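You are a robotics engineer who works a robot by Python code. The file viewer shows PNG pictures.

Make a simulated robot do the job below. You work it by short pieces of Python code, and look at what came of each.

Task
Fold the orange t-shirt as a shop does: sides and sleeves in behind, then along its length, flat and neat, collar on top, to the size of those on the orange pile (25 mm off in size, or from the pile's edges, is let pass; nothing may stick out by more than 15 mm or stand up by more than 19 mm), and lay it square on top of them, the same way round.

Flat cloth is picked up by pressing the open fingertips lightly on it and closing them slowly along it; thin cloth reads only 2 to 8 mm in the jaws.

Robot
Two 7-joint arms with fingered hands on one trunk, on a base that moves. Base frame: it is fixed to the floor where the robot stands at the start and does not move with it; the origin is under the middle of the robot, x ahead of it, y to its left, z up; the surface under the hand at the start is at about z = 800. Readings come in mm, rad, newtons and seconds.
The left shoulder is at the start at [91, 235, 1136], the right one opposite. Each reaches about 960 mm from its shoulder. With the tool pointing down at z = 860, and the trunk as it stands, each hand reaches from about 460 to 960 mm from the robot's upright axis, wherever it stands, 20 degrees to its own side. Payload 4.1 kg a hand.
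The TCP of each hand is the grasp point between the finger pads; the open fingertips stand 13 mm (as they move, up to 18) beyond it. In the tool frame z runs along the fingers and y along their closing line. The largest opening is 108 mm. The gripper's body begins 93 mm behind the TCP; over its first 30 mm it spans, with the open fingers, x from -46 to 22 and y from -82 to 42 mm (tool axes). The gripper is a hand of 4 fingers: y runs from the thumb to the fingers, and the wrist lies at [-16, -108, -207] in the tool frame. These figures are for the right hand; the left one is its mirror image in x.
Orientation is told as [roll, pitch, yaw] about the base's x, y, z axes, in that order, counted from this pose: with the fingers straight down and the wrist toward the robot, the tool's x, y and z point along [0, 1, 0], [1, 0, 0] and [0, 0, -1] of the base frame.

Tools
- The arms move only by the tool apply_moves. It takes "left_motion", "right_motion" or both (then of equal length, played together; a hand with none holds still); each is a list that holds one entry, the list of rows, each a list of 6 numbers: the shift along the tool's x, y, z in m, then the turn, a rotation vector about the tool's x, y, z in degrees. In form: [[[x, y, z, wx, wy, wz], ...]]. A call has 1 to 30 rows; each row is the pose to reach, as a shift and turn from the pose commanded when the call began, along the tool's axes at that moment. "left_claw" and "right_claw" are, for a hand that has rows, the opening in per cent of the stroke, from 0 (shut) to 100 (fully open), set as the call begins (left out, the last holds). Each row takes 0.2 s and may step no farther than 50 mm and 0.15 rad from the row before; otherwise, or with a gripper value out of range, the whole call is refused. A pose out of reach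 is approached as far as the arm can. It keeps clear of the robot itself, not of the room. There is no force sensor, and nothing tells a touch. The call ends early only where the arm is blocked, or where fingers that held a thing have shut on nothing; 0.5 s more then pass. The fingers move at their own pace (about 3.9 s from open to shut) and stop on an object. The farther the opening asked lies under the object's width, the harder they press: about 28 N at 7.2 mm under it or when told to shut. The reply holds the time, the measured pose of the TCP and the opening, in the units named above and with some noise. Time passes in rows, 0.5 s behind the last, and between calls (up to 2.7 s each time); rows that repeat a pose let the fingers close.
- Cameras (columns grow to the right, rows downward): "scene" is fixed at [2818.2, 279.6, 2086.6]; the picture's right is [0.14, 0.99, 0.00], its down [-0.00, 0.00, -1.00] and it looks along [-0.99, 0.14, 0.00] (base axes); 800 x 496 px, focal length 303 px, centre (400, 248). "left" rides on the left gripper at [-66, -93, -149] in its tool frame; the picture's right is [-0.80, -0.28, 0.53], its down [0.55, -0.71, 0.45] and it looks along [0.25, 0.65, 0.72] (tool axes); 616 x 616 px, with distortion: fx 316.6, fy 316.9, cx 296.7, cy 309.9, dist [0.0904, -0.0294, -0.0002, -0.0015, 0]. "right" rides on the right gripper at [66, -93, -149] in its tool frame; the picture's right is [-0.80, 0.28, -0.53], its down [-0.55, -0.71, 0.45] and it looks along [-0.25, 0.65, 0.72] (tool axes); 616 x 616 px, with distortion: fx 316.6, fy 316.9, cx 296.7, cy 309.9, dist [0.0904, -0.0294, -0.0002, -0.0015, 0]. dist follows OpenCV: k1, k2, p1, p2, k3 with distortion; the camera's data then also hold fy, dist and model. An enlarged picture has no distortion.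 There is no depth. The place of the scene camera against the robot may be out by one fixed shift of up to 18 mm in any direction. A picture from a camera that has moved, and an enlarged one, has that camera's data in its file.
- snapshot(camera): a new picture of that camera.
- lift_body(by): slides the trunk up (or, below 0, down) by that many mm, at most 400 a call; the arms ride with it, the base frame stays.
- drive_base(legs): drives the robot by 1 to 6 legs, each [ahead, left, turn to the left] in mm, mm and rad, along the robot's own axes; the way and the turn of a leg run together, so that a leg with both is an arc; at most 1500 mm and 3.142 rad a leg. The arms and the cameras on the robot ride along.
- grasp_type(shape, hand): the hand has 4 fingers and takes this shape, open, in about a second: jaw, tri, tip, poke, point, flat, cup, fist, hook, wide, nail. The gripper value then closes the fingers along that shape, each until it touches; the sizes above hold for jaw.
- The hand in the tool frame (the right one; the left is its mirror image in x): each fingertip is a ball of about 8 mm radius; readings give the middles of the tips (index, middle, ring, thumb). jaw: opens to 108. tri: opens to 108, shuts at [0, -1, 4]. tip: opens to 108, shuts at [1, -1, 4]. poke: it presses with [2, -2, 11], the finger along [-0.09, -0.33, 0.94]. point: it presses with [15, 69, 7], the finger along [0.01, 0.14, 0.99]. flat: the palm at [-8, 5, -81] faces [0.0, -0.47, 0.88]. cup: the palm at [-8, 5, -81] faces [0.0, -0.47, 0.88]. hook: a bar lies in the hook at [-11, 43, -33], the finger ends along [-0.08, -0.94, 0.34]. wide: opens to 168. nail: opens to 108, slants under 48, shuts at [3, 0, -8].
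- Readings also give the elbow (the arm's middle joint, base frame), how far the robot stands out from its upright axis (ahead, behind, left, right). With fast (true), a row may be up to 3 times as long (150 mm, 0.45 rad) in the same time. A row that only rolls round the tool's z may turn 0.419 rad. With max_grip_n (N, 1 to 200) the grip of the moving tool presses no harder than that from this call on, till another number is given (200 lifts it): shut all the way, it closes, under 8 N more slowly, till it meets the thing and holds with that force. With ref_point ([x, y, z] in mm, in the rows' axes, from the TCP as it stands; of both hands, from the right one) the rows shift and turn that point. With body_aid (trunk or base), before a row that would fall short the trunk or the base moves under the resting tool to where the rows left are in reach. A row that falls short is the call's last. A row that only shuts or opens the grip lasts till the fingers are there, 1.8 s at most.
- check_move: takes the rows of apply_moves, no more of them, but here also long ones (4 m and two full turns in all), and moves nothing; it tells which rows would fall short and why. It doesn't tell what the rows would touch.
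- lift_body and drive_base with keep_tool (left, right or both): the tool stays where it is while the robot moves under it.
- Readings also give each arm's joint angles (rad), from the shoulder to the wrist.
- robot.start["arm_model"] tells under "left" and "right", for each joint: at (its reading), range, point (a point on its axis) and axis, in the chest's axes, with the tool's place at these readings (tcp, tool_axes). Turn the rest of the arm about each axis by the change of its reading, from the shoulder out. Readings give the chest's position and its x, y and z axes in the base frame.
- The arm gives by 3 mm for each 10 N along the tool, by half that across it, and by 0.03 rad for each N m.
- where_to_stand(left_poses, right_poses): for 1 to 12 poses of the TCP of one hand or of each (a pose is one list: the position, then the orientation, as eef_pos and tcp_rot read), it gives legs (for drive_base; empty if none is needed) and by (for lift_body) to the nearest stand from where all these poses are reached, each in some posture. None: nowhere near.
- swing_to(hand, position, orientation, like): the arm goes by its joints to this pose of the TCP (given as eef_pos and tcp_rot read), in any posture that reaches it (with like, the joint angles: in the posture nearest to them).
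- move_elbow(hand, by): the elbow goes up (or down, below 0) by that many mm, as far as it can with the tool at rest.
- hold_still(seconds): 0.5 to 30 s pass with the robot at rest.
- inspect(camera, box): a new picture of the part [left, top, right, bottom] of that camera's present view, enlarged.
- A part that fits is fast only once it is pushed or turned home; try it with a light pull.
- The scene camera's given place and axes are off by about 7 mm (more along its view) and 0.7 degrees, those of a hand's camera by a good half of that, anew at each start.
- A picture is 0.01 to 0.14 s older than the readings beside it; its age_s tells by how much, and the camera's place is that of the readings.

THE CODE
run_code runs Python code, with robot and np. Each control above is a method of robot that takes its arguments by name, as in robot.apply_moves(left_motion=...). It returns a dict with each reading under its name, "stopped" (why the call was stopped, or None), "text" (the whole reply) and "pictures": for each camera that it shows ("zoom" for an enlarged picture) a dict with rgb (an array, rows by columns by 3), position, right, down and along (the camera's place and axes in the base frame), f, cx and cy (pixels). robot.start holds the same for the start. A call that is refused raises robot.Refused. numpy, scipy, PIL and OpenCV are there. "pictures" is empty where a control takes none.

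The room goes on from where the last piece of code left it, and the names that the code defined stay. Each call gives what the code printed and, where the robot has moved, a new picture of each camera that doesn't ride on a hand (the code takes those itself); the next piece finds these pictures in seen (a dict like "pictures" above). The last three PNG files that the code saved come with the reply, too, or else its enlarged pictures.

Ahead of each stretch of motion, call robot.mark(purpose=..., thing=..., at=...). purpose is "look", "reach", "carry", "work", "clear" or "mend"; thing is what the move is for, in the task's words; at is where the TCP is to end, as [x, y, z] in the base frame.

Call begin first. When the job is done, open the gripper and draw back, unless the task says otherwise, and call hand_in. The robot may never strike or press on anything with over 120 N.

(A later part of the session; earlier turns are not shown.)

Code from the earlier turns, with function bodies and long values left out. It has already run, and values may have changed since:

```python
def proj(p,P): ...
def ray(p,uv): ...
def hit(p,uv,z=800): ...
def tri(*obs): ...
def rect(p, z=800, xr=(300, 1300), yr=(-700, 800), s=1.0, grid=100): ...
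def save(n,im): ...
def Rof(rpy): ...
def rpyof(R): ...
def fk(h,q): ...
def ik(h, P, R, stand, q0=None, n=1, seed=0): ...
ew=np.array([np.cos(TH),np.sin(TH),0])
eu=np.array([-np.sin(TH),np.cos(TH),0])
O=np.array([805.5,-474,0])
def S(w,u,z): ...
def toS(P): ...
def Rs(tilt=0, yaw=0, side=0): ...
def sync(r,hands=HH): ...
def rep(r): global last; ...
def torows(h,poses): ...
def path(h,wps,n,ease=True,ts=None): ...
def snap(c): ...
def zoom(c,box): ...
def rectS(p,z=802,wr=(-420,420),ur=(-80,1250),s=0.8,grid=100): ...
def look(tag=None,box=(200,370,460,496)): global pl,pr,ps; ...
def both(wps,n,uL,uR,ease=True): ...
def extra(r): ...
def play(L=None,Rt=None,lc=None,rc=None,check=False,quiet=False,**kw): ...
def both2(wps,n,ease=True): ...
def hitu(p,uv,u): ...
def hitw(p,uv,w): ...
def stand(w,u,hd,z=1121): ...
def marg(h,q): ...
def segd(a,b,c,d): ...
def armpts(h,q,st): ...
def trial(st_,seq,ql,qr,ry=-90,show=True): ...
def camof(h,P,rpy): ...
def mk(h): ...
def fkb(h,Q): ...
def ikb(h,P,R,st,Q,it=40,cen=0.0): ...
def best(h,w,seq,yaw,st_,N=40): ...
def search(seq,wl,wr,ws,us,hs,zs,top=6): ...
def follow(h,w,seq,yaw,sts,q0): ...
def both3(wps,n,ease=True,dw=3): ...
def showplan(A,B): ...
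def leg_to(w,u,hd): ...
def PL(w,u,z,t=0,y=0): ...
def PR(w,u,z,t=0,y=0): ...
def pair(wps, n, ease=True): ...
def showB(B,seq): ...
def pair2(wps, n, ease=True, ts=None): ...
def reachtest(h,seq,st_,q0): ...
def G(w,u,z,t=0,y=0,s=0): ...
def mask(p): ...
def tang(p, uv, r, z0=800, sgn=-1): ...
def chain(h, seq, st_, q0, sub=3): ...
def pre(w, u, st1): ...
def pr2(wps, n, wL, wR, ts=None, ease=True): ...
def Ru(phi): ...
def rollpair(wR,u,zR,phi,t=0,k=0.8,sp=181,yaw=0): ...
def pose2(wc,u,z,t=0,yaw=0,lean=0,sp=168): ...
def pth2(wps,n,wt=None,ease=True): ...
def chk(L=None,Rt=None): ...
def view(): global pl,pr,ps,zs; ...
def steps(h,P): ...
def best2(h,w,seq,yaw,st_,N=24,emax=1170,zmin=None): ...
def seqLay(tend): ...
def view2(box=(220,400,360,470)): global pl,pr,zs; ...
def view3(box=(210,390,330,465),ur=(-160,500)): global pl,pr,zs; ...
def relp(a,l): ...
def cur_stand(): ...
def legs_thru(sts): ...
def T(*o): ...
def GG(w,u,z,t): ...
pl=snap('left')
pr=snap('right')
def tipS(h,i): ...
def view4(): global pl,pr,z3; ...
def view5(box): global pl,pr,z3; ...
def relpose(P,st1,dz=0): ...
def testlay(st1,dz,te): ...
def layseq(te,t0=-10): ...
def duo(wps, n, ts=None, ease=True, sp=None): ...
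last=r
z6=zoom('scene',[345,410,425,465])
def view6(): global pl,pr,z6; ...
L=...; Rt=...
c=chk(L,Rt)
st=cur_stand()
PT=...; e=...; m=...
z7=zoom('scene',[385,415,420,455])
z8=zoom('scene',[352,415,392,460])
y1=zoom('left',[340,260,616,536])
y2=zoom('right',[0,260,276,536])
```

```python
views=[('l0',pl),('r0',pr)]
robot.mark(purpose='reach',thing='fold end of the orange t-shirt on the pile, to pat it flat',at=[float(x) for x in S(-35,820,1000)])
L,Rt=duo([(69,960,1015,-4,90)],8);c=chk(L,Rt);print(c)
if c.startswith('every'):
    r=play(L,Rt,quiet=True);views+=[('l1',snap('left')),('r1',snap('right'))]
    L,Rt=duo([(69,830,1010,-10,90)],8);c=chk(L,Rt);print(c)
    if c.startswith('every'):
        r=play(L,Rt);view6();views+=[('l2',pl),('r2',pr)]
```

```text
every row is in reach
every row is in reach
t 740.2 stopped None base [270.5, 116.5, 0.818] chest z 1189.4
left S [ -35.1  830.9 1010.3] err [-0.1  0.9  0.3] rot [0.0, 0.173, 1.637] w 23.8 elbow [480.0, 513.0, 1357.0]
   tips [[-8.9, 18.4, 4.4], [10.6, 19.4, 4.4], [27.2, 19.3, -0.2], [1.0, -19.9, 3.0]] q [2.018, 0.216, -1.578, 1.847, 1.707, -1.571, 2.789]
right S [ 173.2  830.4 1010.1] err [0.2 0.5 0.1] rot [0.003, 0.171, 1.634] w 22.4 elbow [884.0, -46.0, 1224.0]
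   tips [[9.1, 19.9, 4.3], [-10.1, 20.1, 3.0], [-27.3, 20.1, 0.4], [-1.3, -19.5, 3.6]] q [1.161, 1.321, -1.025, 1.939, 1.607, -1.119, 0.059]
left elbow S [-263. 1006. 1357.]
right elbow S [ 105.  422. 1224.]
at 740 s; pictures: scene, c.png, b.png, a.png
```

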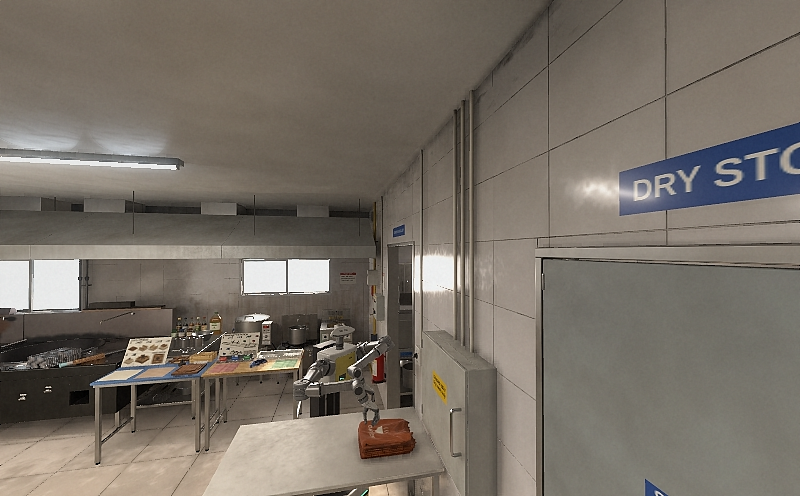

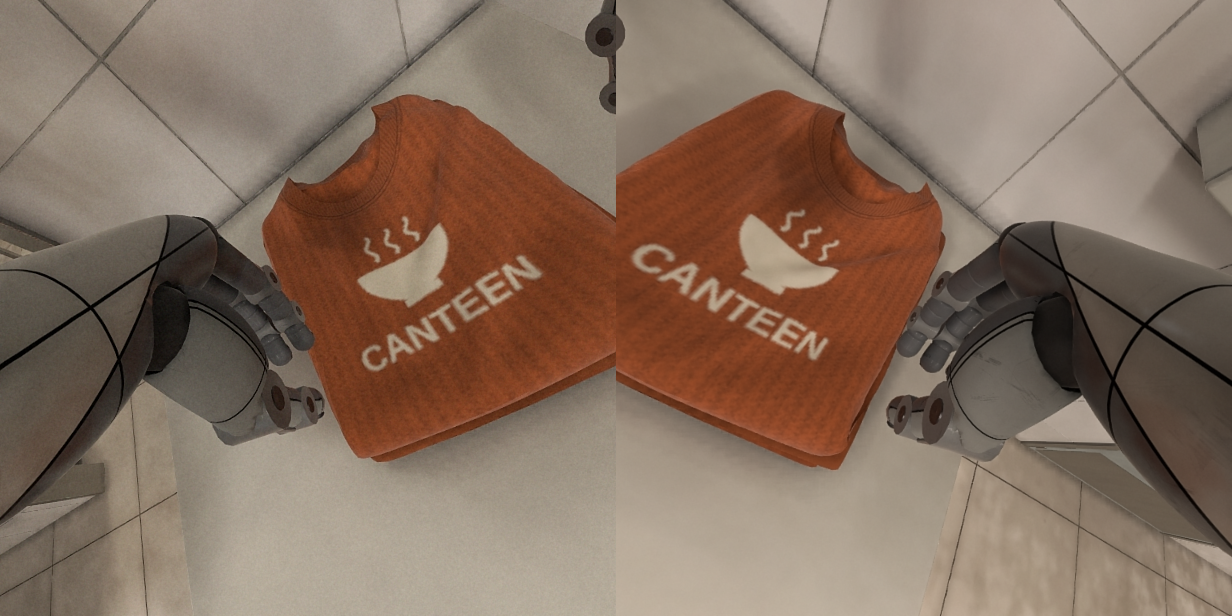

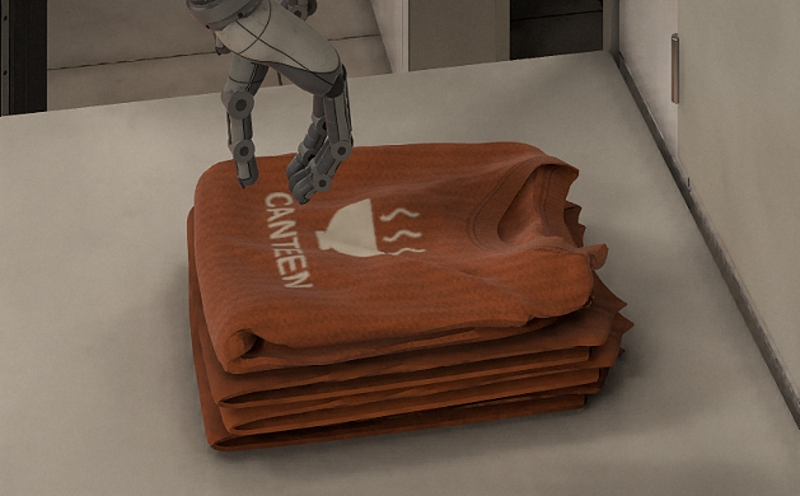

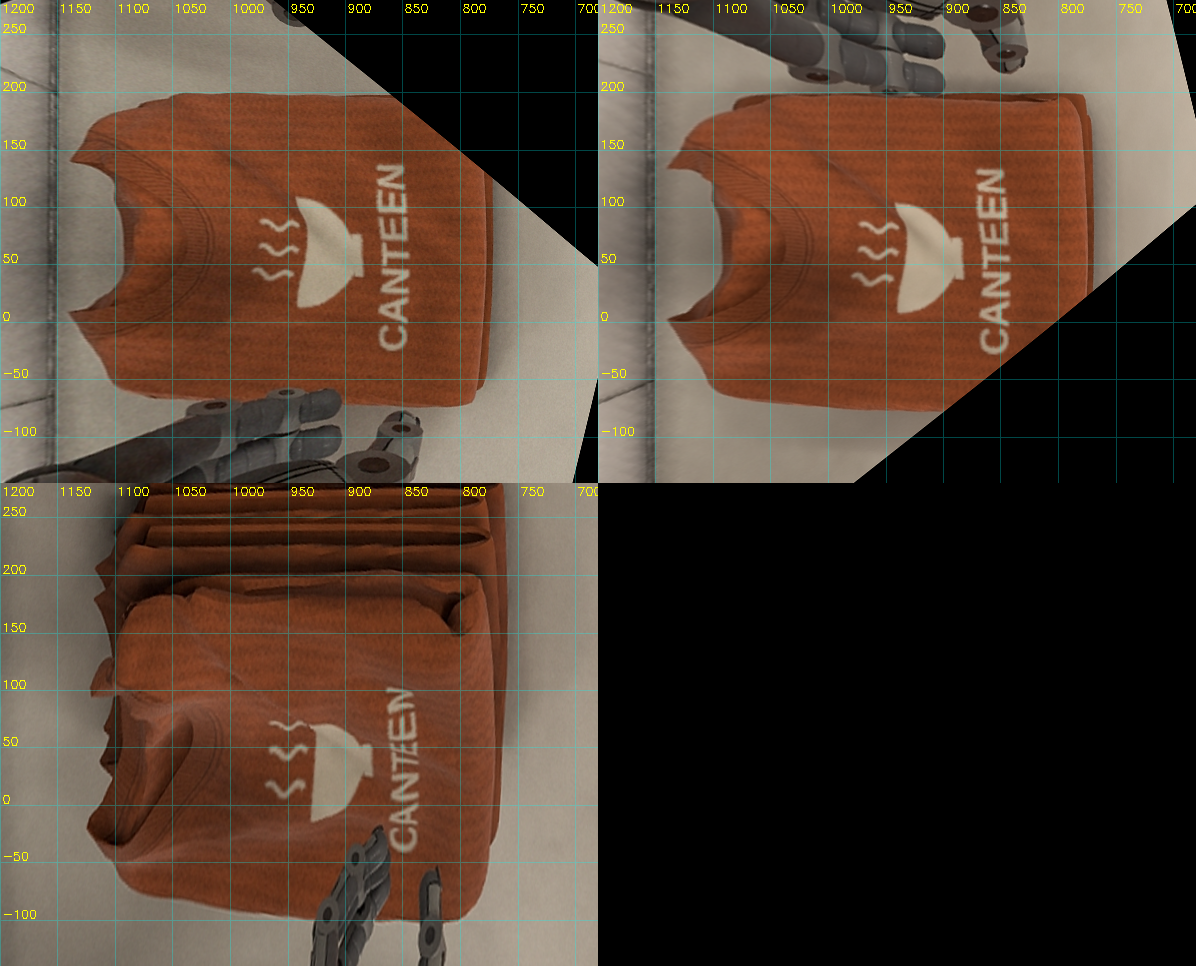

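```python
import cv2
from scipy import ndimage as ndi
def hmap(views,pairs,zs_=np.arange(850,925,1.5),wr=(-100,230),ur=(750,1160),s=1.0,win=9):
    V=dict(views);ws=np.arange(wr[1],wr[0],-1/s);us=np.arange(ur[1],ur[0],-1/s);U,W=np.meshgrid(us,ws)
    Gs={}
    for k,p in V.items():
        im=p['rgb'].astype(np.float32);g=cv2.GaussianBlur(im[...,0]*0.6+im[...,1]*0.4,(0,0),0.8)
        cl=((im[...,0]>1.45*im[...,1])|((im[...,0]>im[...,2]*1.2)&(im[...,0]>130))).astype(np.float32)
        Gs[k]=(np.log(g+5),cl)
    C=[]
    for z in zs_:
        P=O+W[...,None]*ew+U[...,None]*eu+np.array([0,0,z]);I={}
        for k,p in V.items():
            uv=proj(p,P).astype(np.float32)
            g=cv2.remap(Gs[k][0],uv[...,0],uv[...,1],cv2.INTER_LINEAR);m=cv2.remap(Gs[k][1],uv[...,0],uv[...,1],cv2.INTER_LINEAR)
            g=cv2.GaussianBlur(g,(0,0),0.9)-cv2.GaussianBlur(g,(0,0),3.5);m=ndi.minimum_filter(m,5)>0.5
            g=np.clip(g,-.04,.04)*m;I[k]=(g,m)
        num=0;den=0
        for a_,b_ in pairs:
            m=(I[a_][1]&I[b_][1]).astype(np.float32);bl=lambda x:cv2.GaussianBlur(x*m,(0,0),win*0.7)
            n=bl(I[a_][0]*I[b_][0])/np.sqrt(bl(I[a_][0]**2)*bl(I[b_][0]**2)+1e-12);wgt=cv2.GaussianBlur(m,(0,0),win*0.7)
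            num=num+n*wgt;den=den+wgt
        C.append(num/(den+0.3))
    C=np.array(C);k=C.argmax(0);return zs_[k],C.max(0),ws,us
def showh(H,Q,ws,us,name,q=0.25):
    col=cv2.applyColorMap(np.clip((H-860)/50*255,0,255).astype(np.uint8),cv2.COLORMAP_TURBO)[...,::-1].copy();col[Q<q]=0
    col=cv2.resize(col,None,fx=2.2,fy=2.2,interpolation=cv2.INTER_NEAREST)
    for i in range(15,len(ws),25):
        for j in range(15,len(us),27):
            if Q[i,j]>q: cv2.putText(col,'%d'%(H[i,j]-855),(int(j*2.2)-8,int(i*2.2)+4),0,0.45,(0,0,0),1)
    for i in range(len(ws)):
        if round(ws[i])%50==0: cv2.putText(col,'%d'%ws[i],(0,int(i*2.2)+4),0,0.4,(255,255,255),1)
    for j in range(len(us)):
        if round(us[j])%50==0: cv2.putText(col,'%d'%us[j],(int(j*2.2)-12,10),0,0.4,(255,255,255),1)
    save(name,col);print(name,'pcts',np.percentile(H[Q>q],[5,25,50,75,90,98]).round(1)-855)
H,Q,ws,us=hmap(views,[('l1','l2'),('r1','r2'),('l0','l1'),('r0','r1')]);showh(H,Q,ws,us,'a')
H2,Q2,ws,us=hmap(views,[('l2','r2'),('l1','r1'),('l0','r0')]);showh(H2,Q2,ws,us,'b')
m=(Q>.35)&(Q2>.35);print(np.median(H[m]-H2[m]))
```

```text
a pcts [-3.5 19.  25.  32.5 38.5 47.5]
b pcts [-3.5 26.5 31.  34.  38.5 62.5]
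-3.0
at 740 s; pictures: a.png, b.png
```

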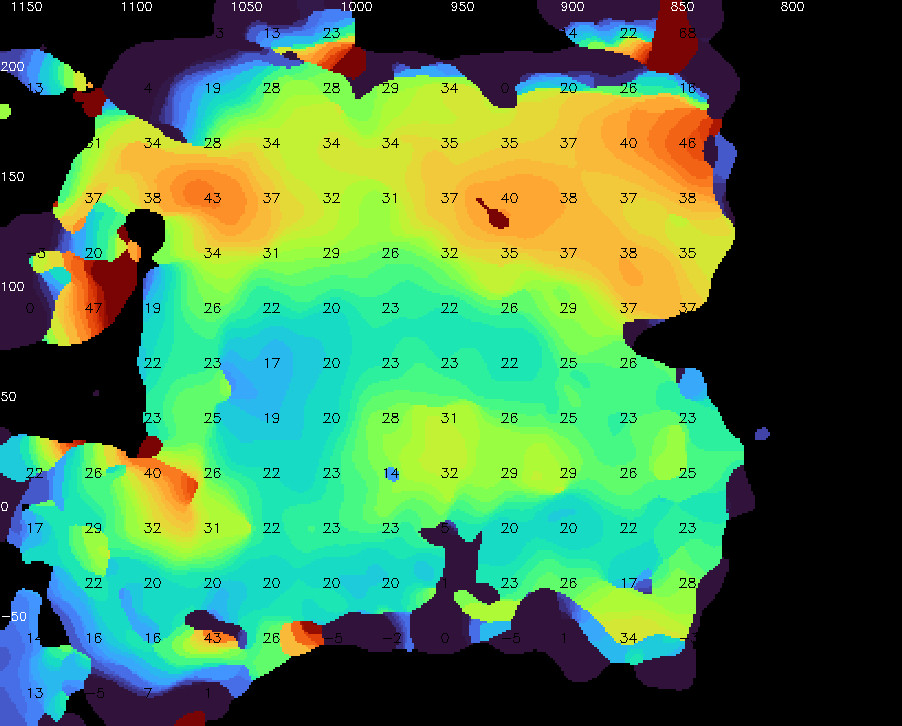

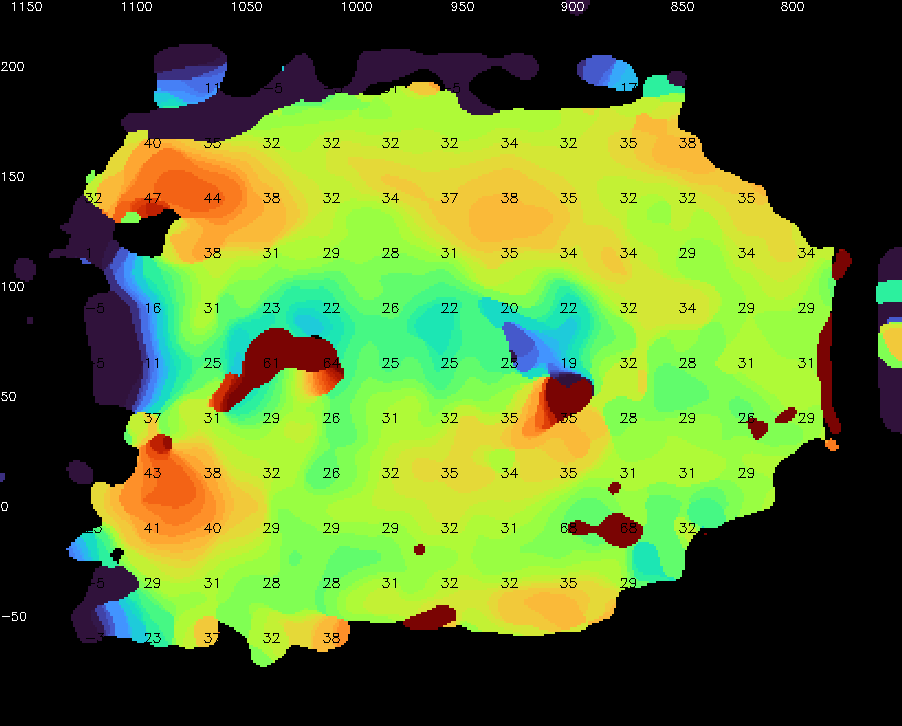

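```python
Lw=[GG(-20,950,985,-5),GG(2,1070,935,0),GG(4,1078,900,0),GG(2,1080,881,0),GG(-6,1081,880,0),GG(-8,1080,905,0),GG(-25,1040,975,0)]
Rw=[GG(170,818,965,-5),GG(168,812,925,0),GG(168,812,898,0),GG(168,811,880,0),GG(168,808,879,0),GG(168,810,905,0),GG(165,850,975,0)]
ts=[0,.17,.37,.48,.60,.72,.82,1]
L=path('left',Lw,28,ease=False,ts=ts);Rt=path('right',Rw,28,ease=False,ts=ts)
print(steps('left',L),steps('right',Rt));c=chk(L,Rt);print(c)
if c.startswith('every'):
    robot.mark(purpose='work',thing='pat the folded orange t-shirt flat on the pile',at=[float(x) for x in S(168,808,879)])
    r=play(L,Rt,lc=8,rc=8);view6()
```

```text
(np.float64(28.8), np.float64(0.018)) (np.float64(20.2), np.float64(0.018))
every row is in reach
t 747.0 stopped None base [270.5, 116.5, 0.818] chest z 1189.6
left S [ -25.9 1041.8  975.2] err [-1.   1.7  0.2] rot [0.002, 0.0, 1.635] w 8.2 elbow [427.0, 594.0, 1339.0]
   tips [[-9.3, 12.1, 5.2], [9.3, 12.9, 4.3], [27.0, 11.1, 0.1], [-0.2, -12.3, 2.5]] q [1.911, 0.436, -1.843, 1.813, 1.433, -1.501, 2.552]
right S [165.1 850.3 974.9] err [ 0.   0.3 -0.1] rot [-0.003, -0.002, 1.635] w 10.5 elbow [881.0, -64.0, 1199.9]
   tips [[9.5, 12.6, 3.7], [-9.6, 12.1, 3.6], [-27.6, 12.0, 0.7], [-0.8, -13.4, 3.3]] q [1.035, 1.333, -1.021, 2.0, 1.491, -0.869, 0.087]
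left elbow S [-310. 1090. 1339.]
right elbow S [ 101.  404. 1200.]
at 747 s; pictures: scene, c.png, b.png, a.png
```

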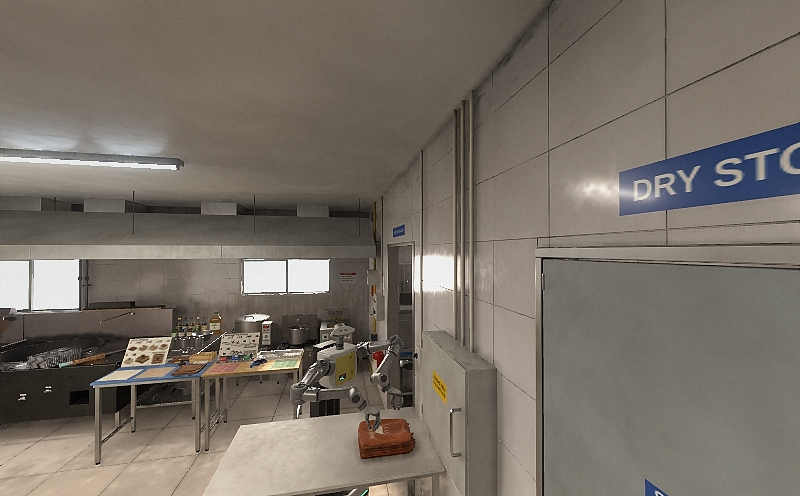

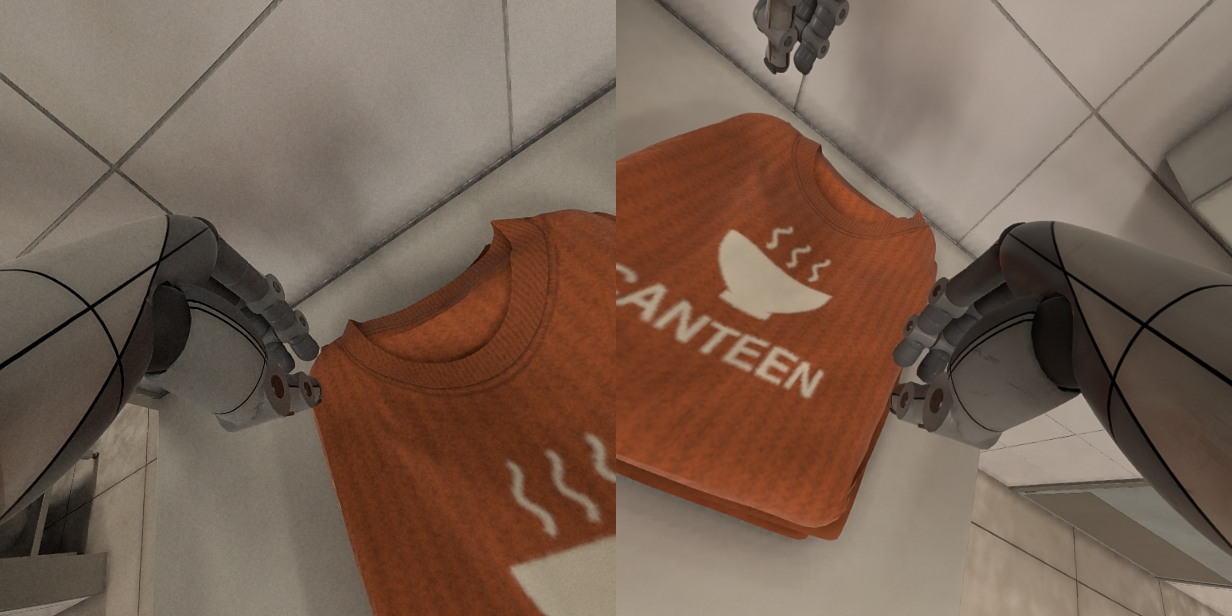

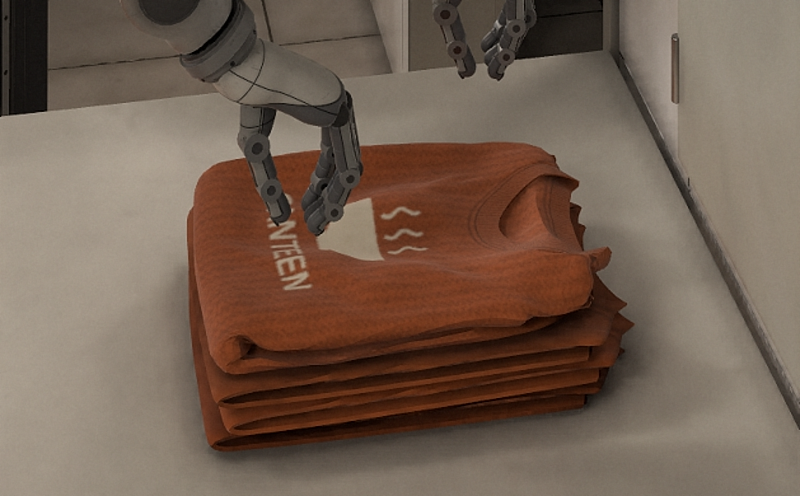

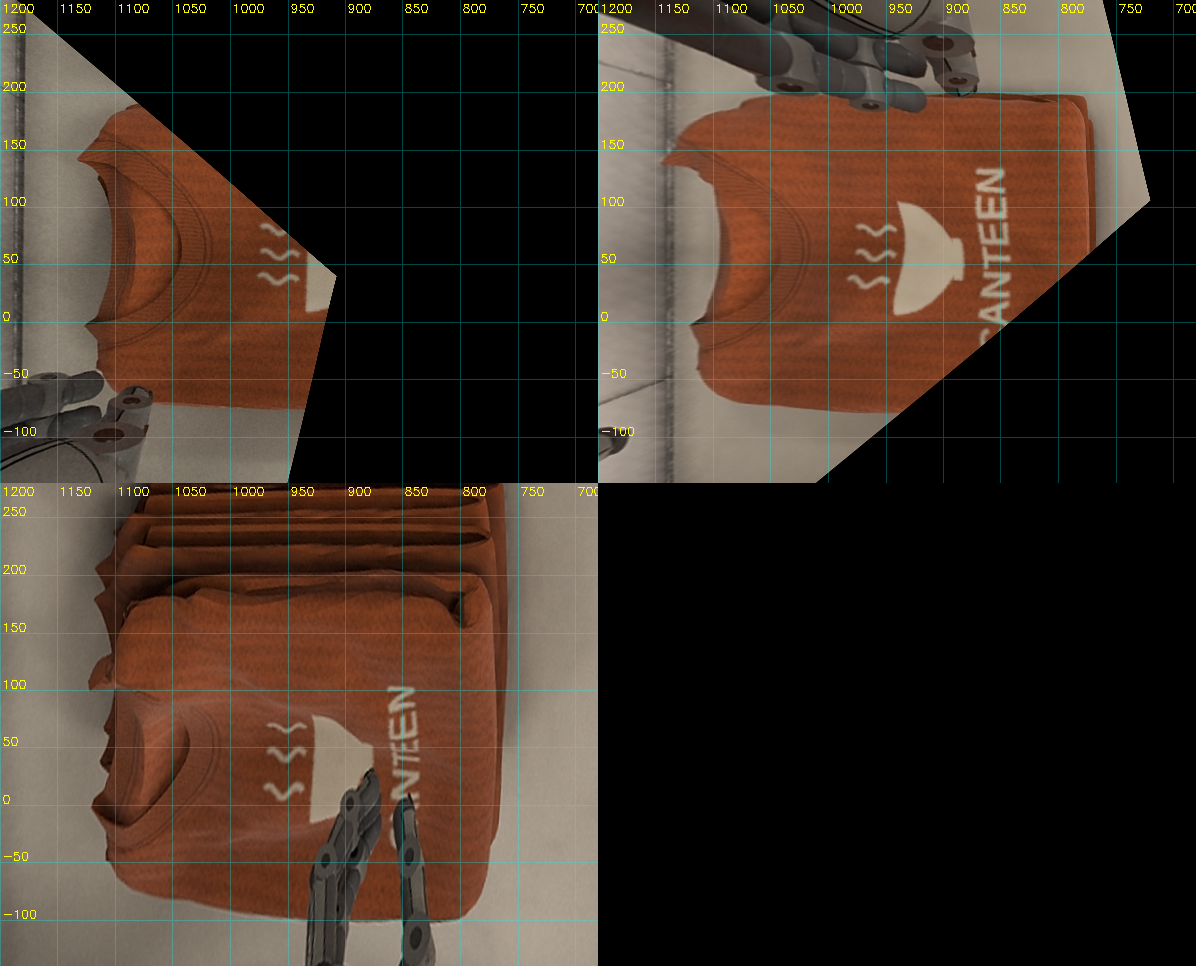

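```python
Lw=[GG(-40,940,935,0),GG(-42,915,898,0),GG(-42,915,879,0),GG(-43,915,879,0),GG(-43,905,912,0),GG(-40,825,915,0),GG(-38,814,895,0),GG(-38,812,878,0),GG(-38,810,877,0),GG(-38,812,903,0),GG(-45,850,975,-3)]
Rw=[GG(150,915,935,0),GG(142,935,902,0),GG(142,935,882,0),GG(145,935,882,0),GG(145,950,918,0),GG(140,1062,925,0),GG(138,1074,902,0),GG(141,1076,882,0),GG(151,1077,880,0),GG(153,1076,906,0),GG(165,1030,975,-3)]
ts=np.r_[0,np.cumsum([4,2.5,3,1.5,2.5,4.5,2,3,3,2.5,4])];ts=ts/ts[-1]
L=path('left',Lw,34,ease=False,ts=ts);Rt=path('right',Rw,34,ease=False,ts=ts)
print(steps('left',L),steps('right',Rt));c=chk(L[:29],Rt[:29]);print(c);c2=chk(L[4:],Rt[4:]);print(c2)
```

```text
(np.float64(32.3), np.float64(0.013)) (np.float64(31.1), np.float64(0.013))
every row is in reach
every row is in reach
at 747 s; pictures: scene
```

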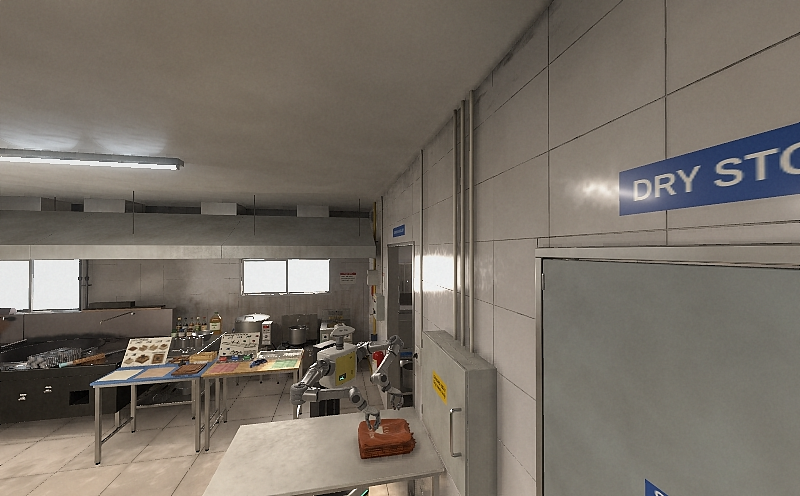

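```python
robot.mark(purpose='work',thing='pat the folded orange t-shirt flat on the pile',at=[float(x) for x in S(151,1077,880)])
r=play(L[:11],Rt[:11])
r=play(L[11:],Rt[11:]);view6();views=[('l1',pl),('r1',pr)]
```

```text
t 749.7 stopped None base [270.4, 116.5, 0.818] chest z 1188.7
left S [-43.4 916.4 880.6] err [-0.7  1.4  1.6] rot [0.0, 0.0, 1.635] w 8.2 elbow [492.0, 535.0, 1277.0]
   tips [[-9.1, 10.7, 5.0], [9.3, 12.9, 4.3], [27.0, 11.1, 0.1], [-0.2, -12.3, 2.5]] q [1.836, 0.169, -1.855, 1.841, 1.414, -1.532, 2.857]
right S [144.5 935.  882.8] err [0.3 0.  0.8] rot [-0.002, -0.003, 1.635] w 7.5 elbow [884.0, 18.0, 1131.0]
   tips [[8.5, 11.6, 5.5], [-9.6, 12.1, 3.6], [-27.6, 12.0, 0.7], [-0.8, -13.4, 3.3]] q [1.011, 1.059, -1.134, 1.834, 1.237, -0.81, 0.199]
t 755.0 stopped None base [270.4, 116.5, 0.818] chest z 1189.4
left S [-45.5 851.5 975.3] err [-0.6  1.4  0.3] rot [0.002, 0.056, 1.634] w 7.5 elbow [490.0, 516.0, 1327.0]
   tips [[-9.1, 11.3, 5.4], [9.9, 12.1, 4.8], [27.0, 11.1, 0.1], [-0.1, -13.1, 4.1]] q [1.95, 0.182, -1.625, 1.885, 1.595, -1.655, 2.857]
right S [ 165.7 1030.   975. ] err [0.7 0.1 0. ] rot [0.0, 0.049, 1.634] w 7.1 elbow [875.0, 124.0, 1173.0]
   tips [[9.3, 11.3, 3.5], [-10.5, 12.6, 5.0], [-27.6, 12.0, 0.7], [0.1, -13.2, 4.1]] q [1.267, 0.86, -1.1, 1.527, 1.426, -1.025, 0.094]
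left elbow S [-252. 1008. 1327.]
right elbow S [ 107.  592. 1173.]
at 755 s; pictures: scene, c.png, b.png, a.png
```

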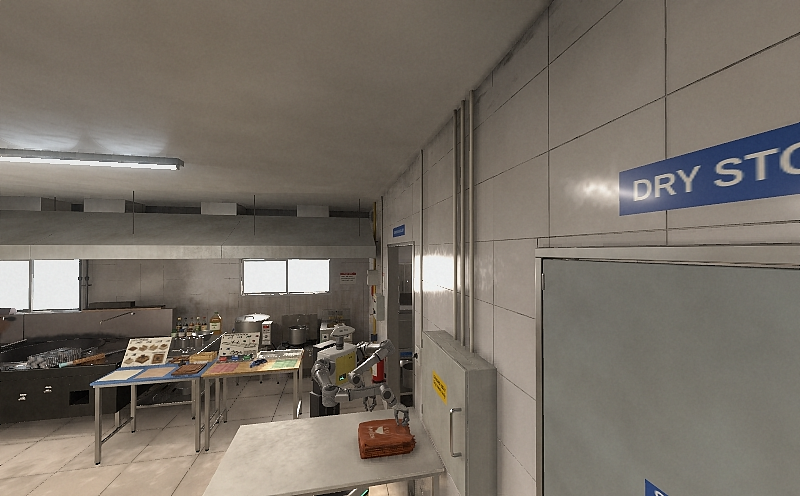

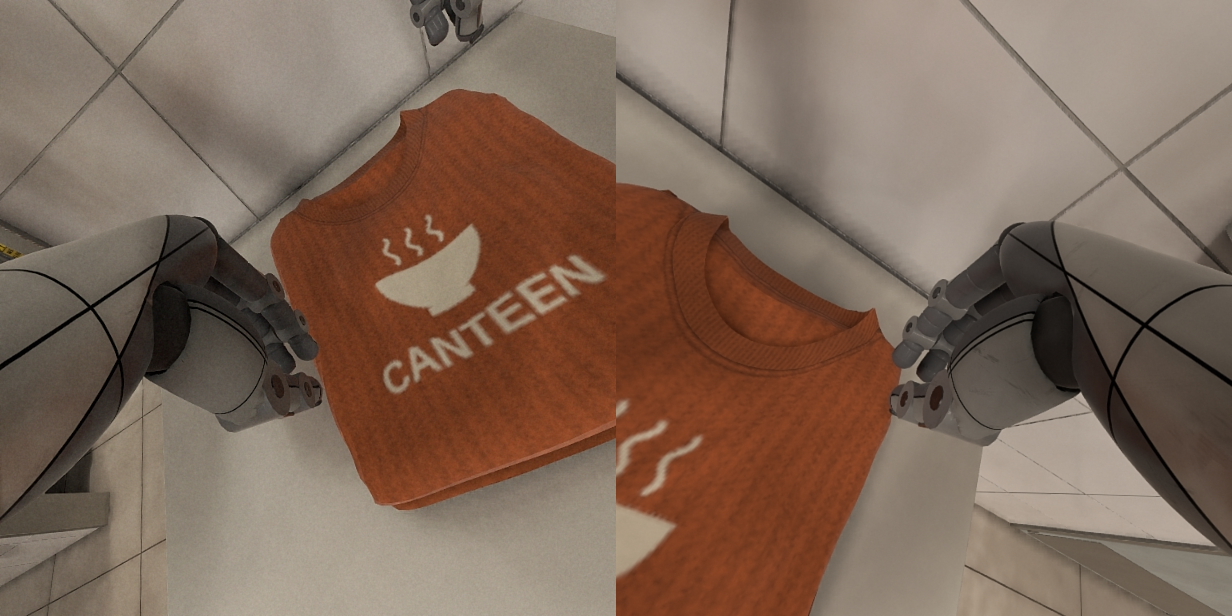

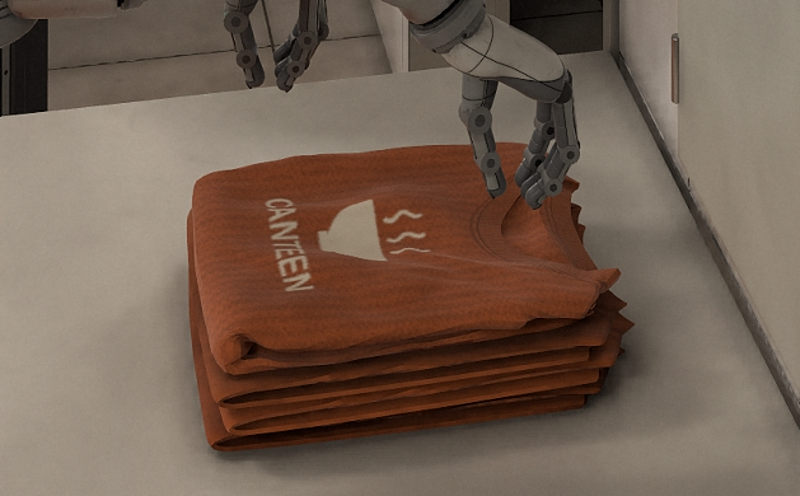

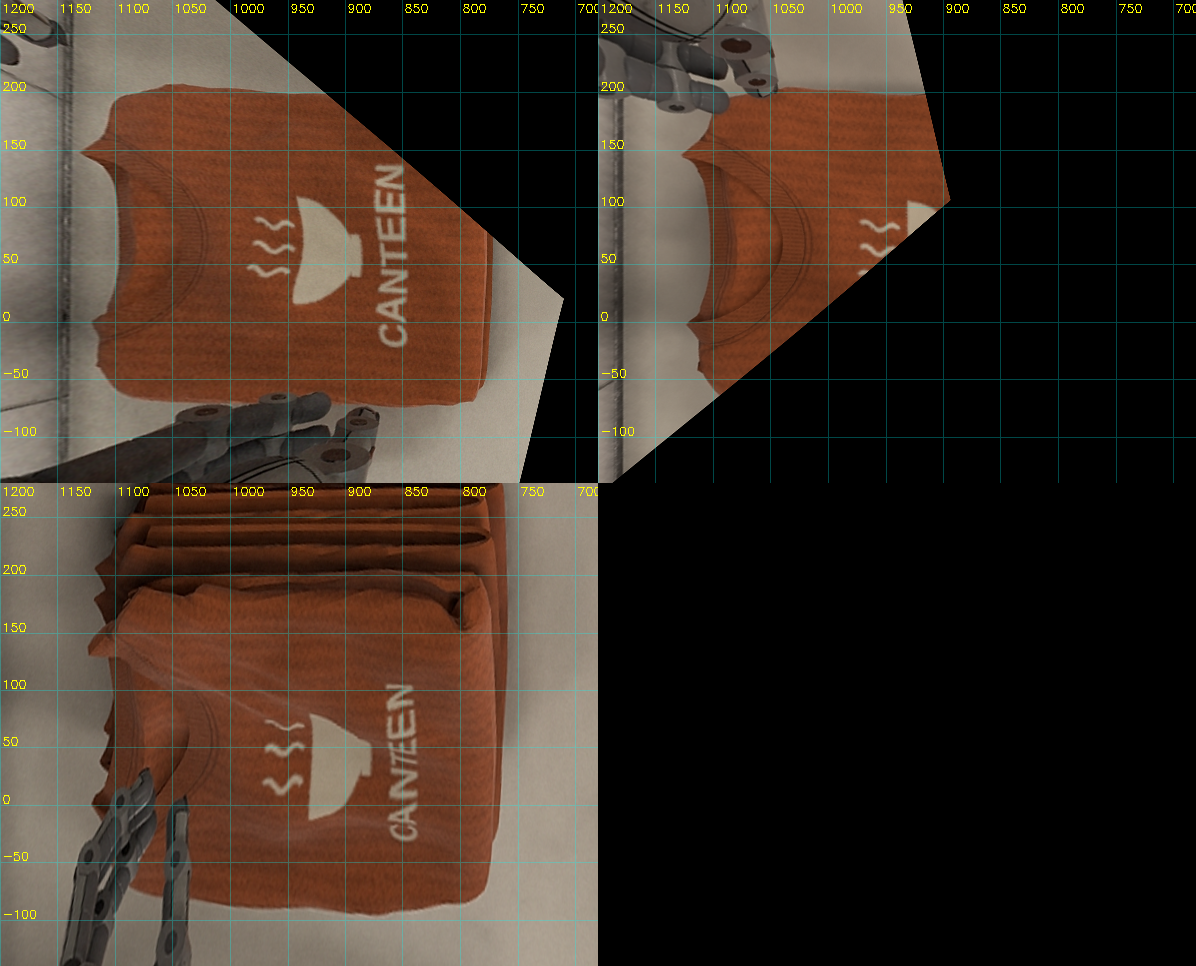

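```python
robot.mark(purpose='clear',thing='folded orange t-shirt on the pile',at=[float(x) for x in S(-35,770,1040)])
L=path('left',[GG(-35,770,1040,-10)],12);Rt=path('right',[GG(178,880,1030,-7),GG(178,770,1040,-10)],12)
print(steps('left',L),steps('right',Rt));c=chk(L,Rt);print(c)
if c.startswith('every'):
    r=play(L,Rt,lc=60,rc=60);view6();views+=[('l2',pl),('r2',pr)]
    H2,Q2,ws,us=hmap(views,[('l2','r2'),('l1','r2'),('l1','l2'),('r1','r2')]);showh(H2,Q2,ws,us,'h')
```

```text
(np.float64(11.0), np.float64(0.013)) (np.float64(28.5), np.float64(0.013))
every row is in reach
t 758.4 stopped None base [270.5, 116.5, 0.818] chest z 1189.3
left S [ -35.2  770.8 1040. ] err [-0.3  0.8  0. ] rot [-0.004, 0.173, 1.634] w 63.2 elbow [494.0, 471.0, 1370.0]
   tips [[-8.7, 40.1, 5.5], [9.7, 40.1, 4.1], [28.0, 40.6, 0.2], [4.0, -38.7, 2.8]] q [2.087, 0.129, -1.485, 1.789, 1.787, -1.627, 2.829]
right S [ 178.4  769.9 1039.8] err [ 0.4 -0.1 -0.2] rot [0.0, 0.169, 1.634] w 63.2 elbow [868.0, -100.0, 1253.0]
   tips [[8.5, 39.7, 4.3], [-10.0, 39.7, 5.3], [-26.9, 40.4, -0.2], [-3.9, -39.5, 3.0]] q [1.148, 1.487, -0.986, 2.007, 1.728, -1.117, -0.021]
left elbow S [-251.  963. 1370.]
right elbow S [  86.  369. 1253.]
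h pcts [ 2.5 22.  28.  31.  34.  67. ]
at 758 s; pictures: scene, b.png, a.png, h.png
```

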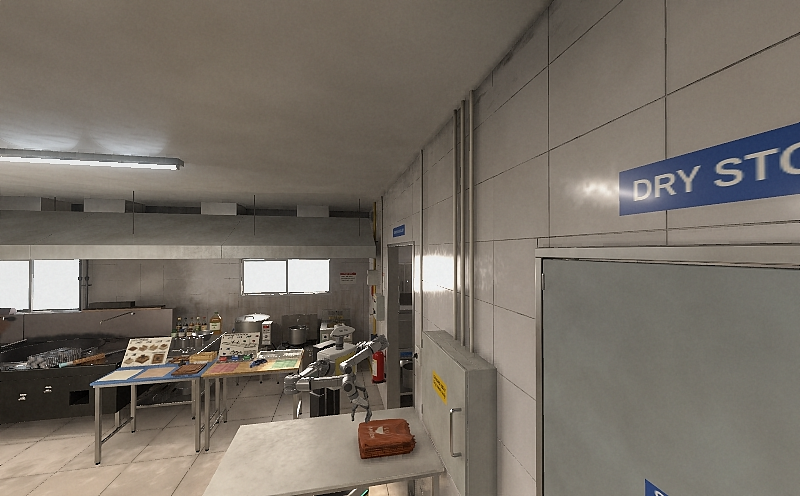

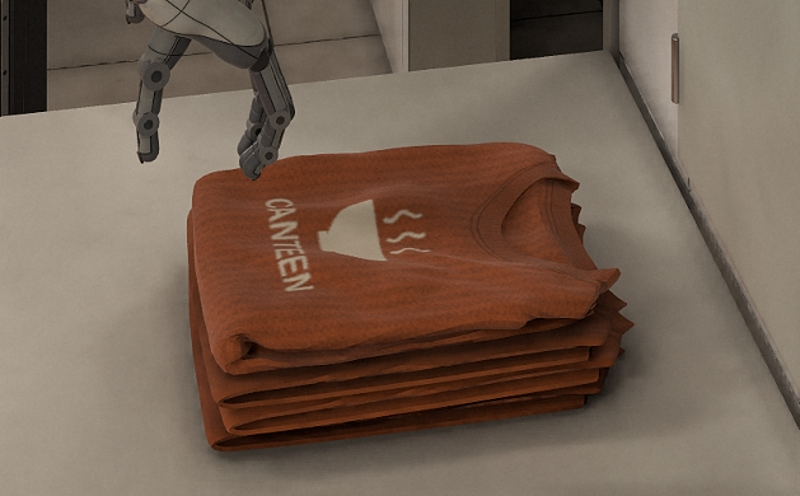

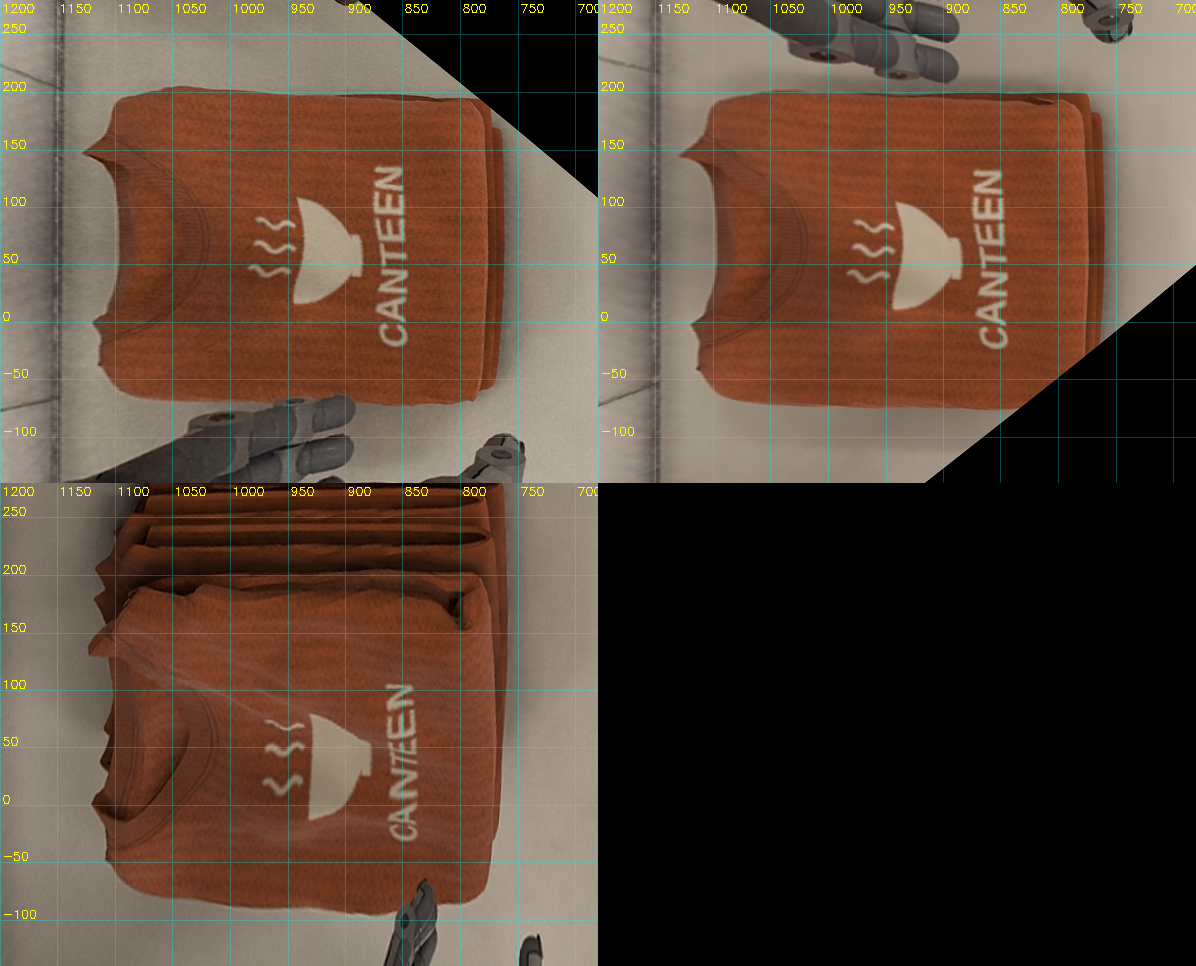

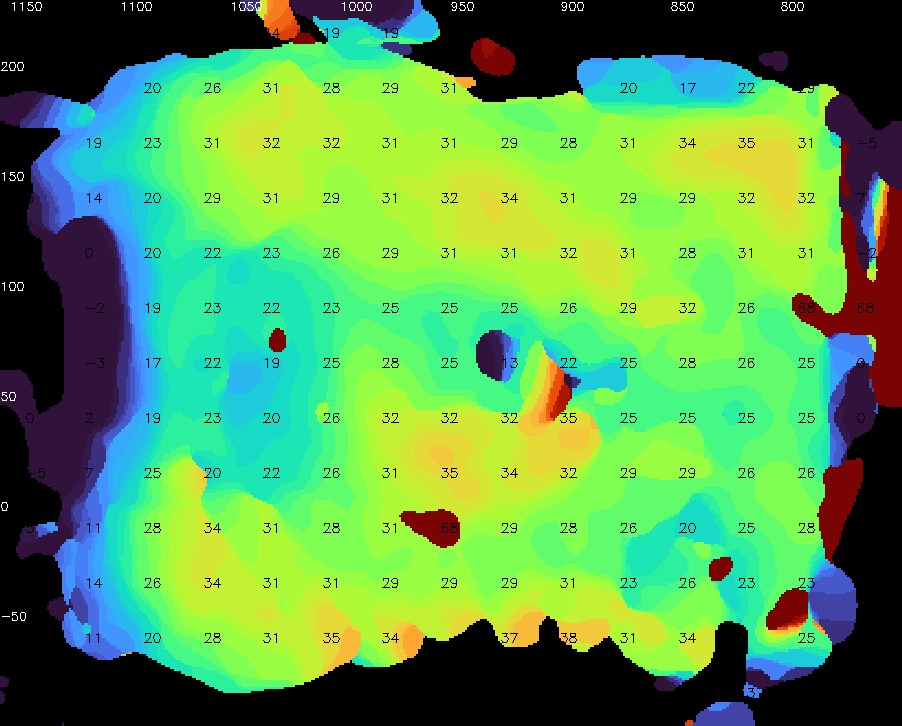

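```python
z8=zoom('scene',[354,436,378,460]);save('a',z8['rgb'])
y2=zoom('right',[0,230,300,460]);y1=zoom('left',[290,230,616,460]);save('b',np.hstack([y1['rgb'],y2['rgb']]))
def outline(p,z):
    im=rectS(p,z=z,wr=(-140,280),ur=(700,1200),s=2,grid=0).astype(float);m=(im[...,0]>1.6*im[...,1])&(im[...,0]>50)
    m=ndi.binary_fill_holes(ndi.binary_opening(m,iterations=2));ws=np.arange(280,-140,-.5);us=np.arange(1200,700,-.5)
    for u in (800,850,900,950,1000,1050,1085):
        j=np.argmin(abs(us-u));k=np.where(m[:,j])[0];print(u,ws[k[-1]],ws[k[0]],end=' | ')
    print('max u',us[np.where(m.any(0))[0][0]])
outline(pl,878);outline(pr,878)
a=rectS(pl,z=876,wr=(-110,240),ur=(730,1170),s=1.4,grid=25);b=rectS(pr,z=876,wr=(-110,240),ur=(730,1170),s=1.4,grid=25);save('c',np.hstack([a,b]))
```

```text
800 -67.0 191.5 | 850 -70.0 194.5 | 900 -60.0 194.0 | 950 -64.0 194.0 | 1000 -65.5 198.0 | 1050 -65.0 199.5 | 1085 -58.0 189.0 | max u 1118.5
800 -46.0 197.5 | 850 -71.5 197.5 | 900 -70.5 196.5 | 950 -70.5 197.0 | 1000 -68.5 197.0 | 1050 -66.5 197.5 | 1085 -58.5 190.0 | max u 1118.5
at 758 s; pictures: a.png, b.png, c.png
```

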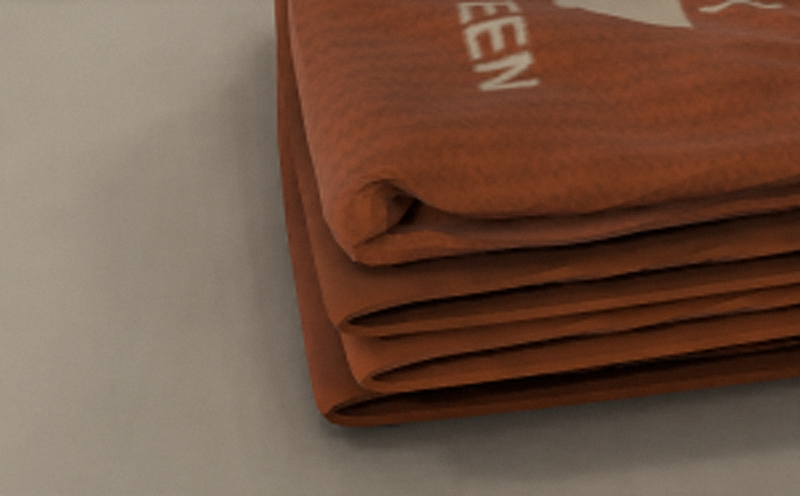

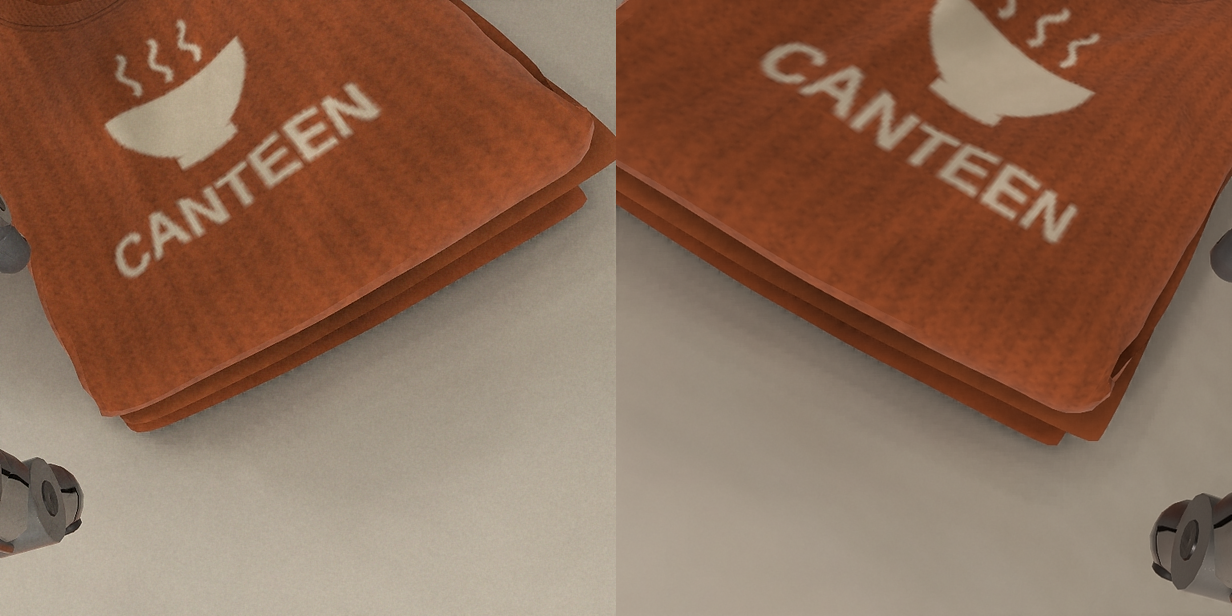

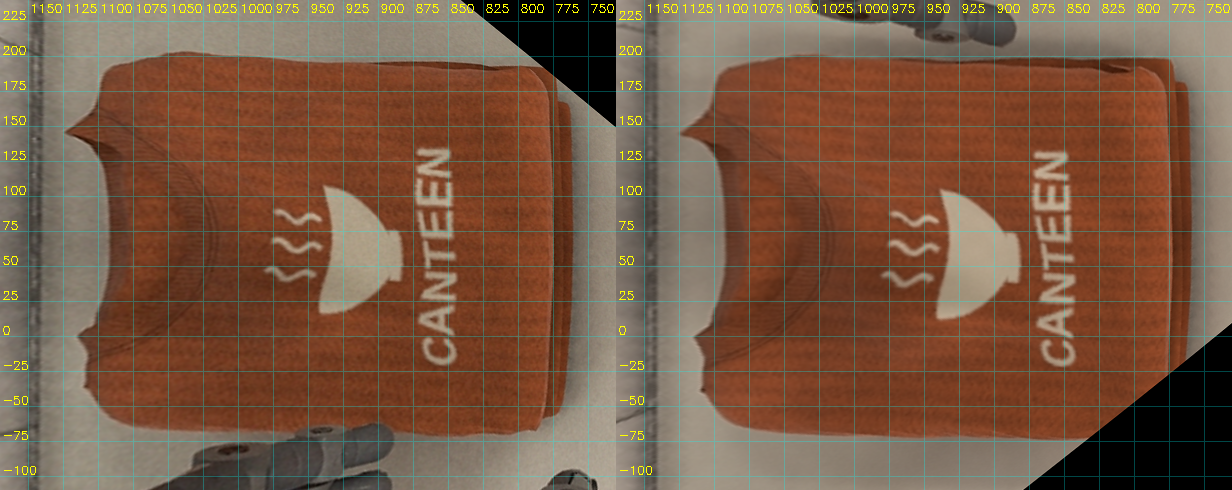

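```python
robot.mark(purpose='clear',thing='orange pile',at=[float(x) for x in S(-181,634,1040)])
r=robot.drive_base(legs=[[-200,0,0]]);rep(r);extra(r);sync(r);last=r
pl=snap('left');pr=snap('right');save('c',np.hstack([pl['rgb'],pr['rgb']]))
z6=zoom('scene',[340,400,432,465]);save('b',z6['rgb'])
```

```text
t 760.7 stopped None base [135.1, -30.1, 0.817] chest z 1189.2
left S [-180.6  634.7 1039.8] err [-136.8 -144.2   -0.2] rot [-0.002, 0.175, 1.634] w 63.2 elbow [357.0, 326.0, 1370.0]
   tips [[-8.7, 40.1, 5.5], [9.7, 40.1, 4.1], [28.0, 40.6, 0.2], [4.0, -38.7, 2.8]] q [2.087, 0.129, -1.484, 1.787, 1.789, -1.627, 2.827]
right S [  33.3  633.7 1039.3] err [-135.9 -145.2   -0.7] rot [0.0, 0.175, 1.634] w 63.2 elbow [732.0, -244.0, 1253.0]
   tips [[8.5, 39.7, 4.3], [-10.0, 39.7, 5.3], [-26.9, 40.4, -0.2], [-3.9, -39.5, 3.0]] q [1.152, 1.484, -0.988, 2.005, 1.728, -1.124, -0.021]
at 761 s; pictures: scene, c.png, b.png
```

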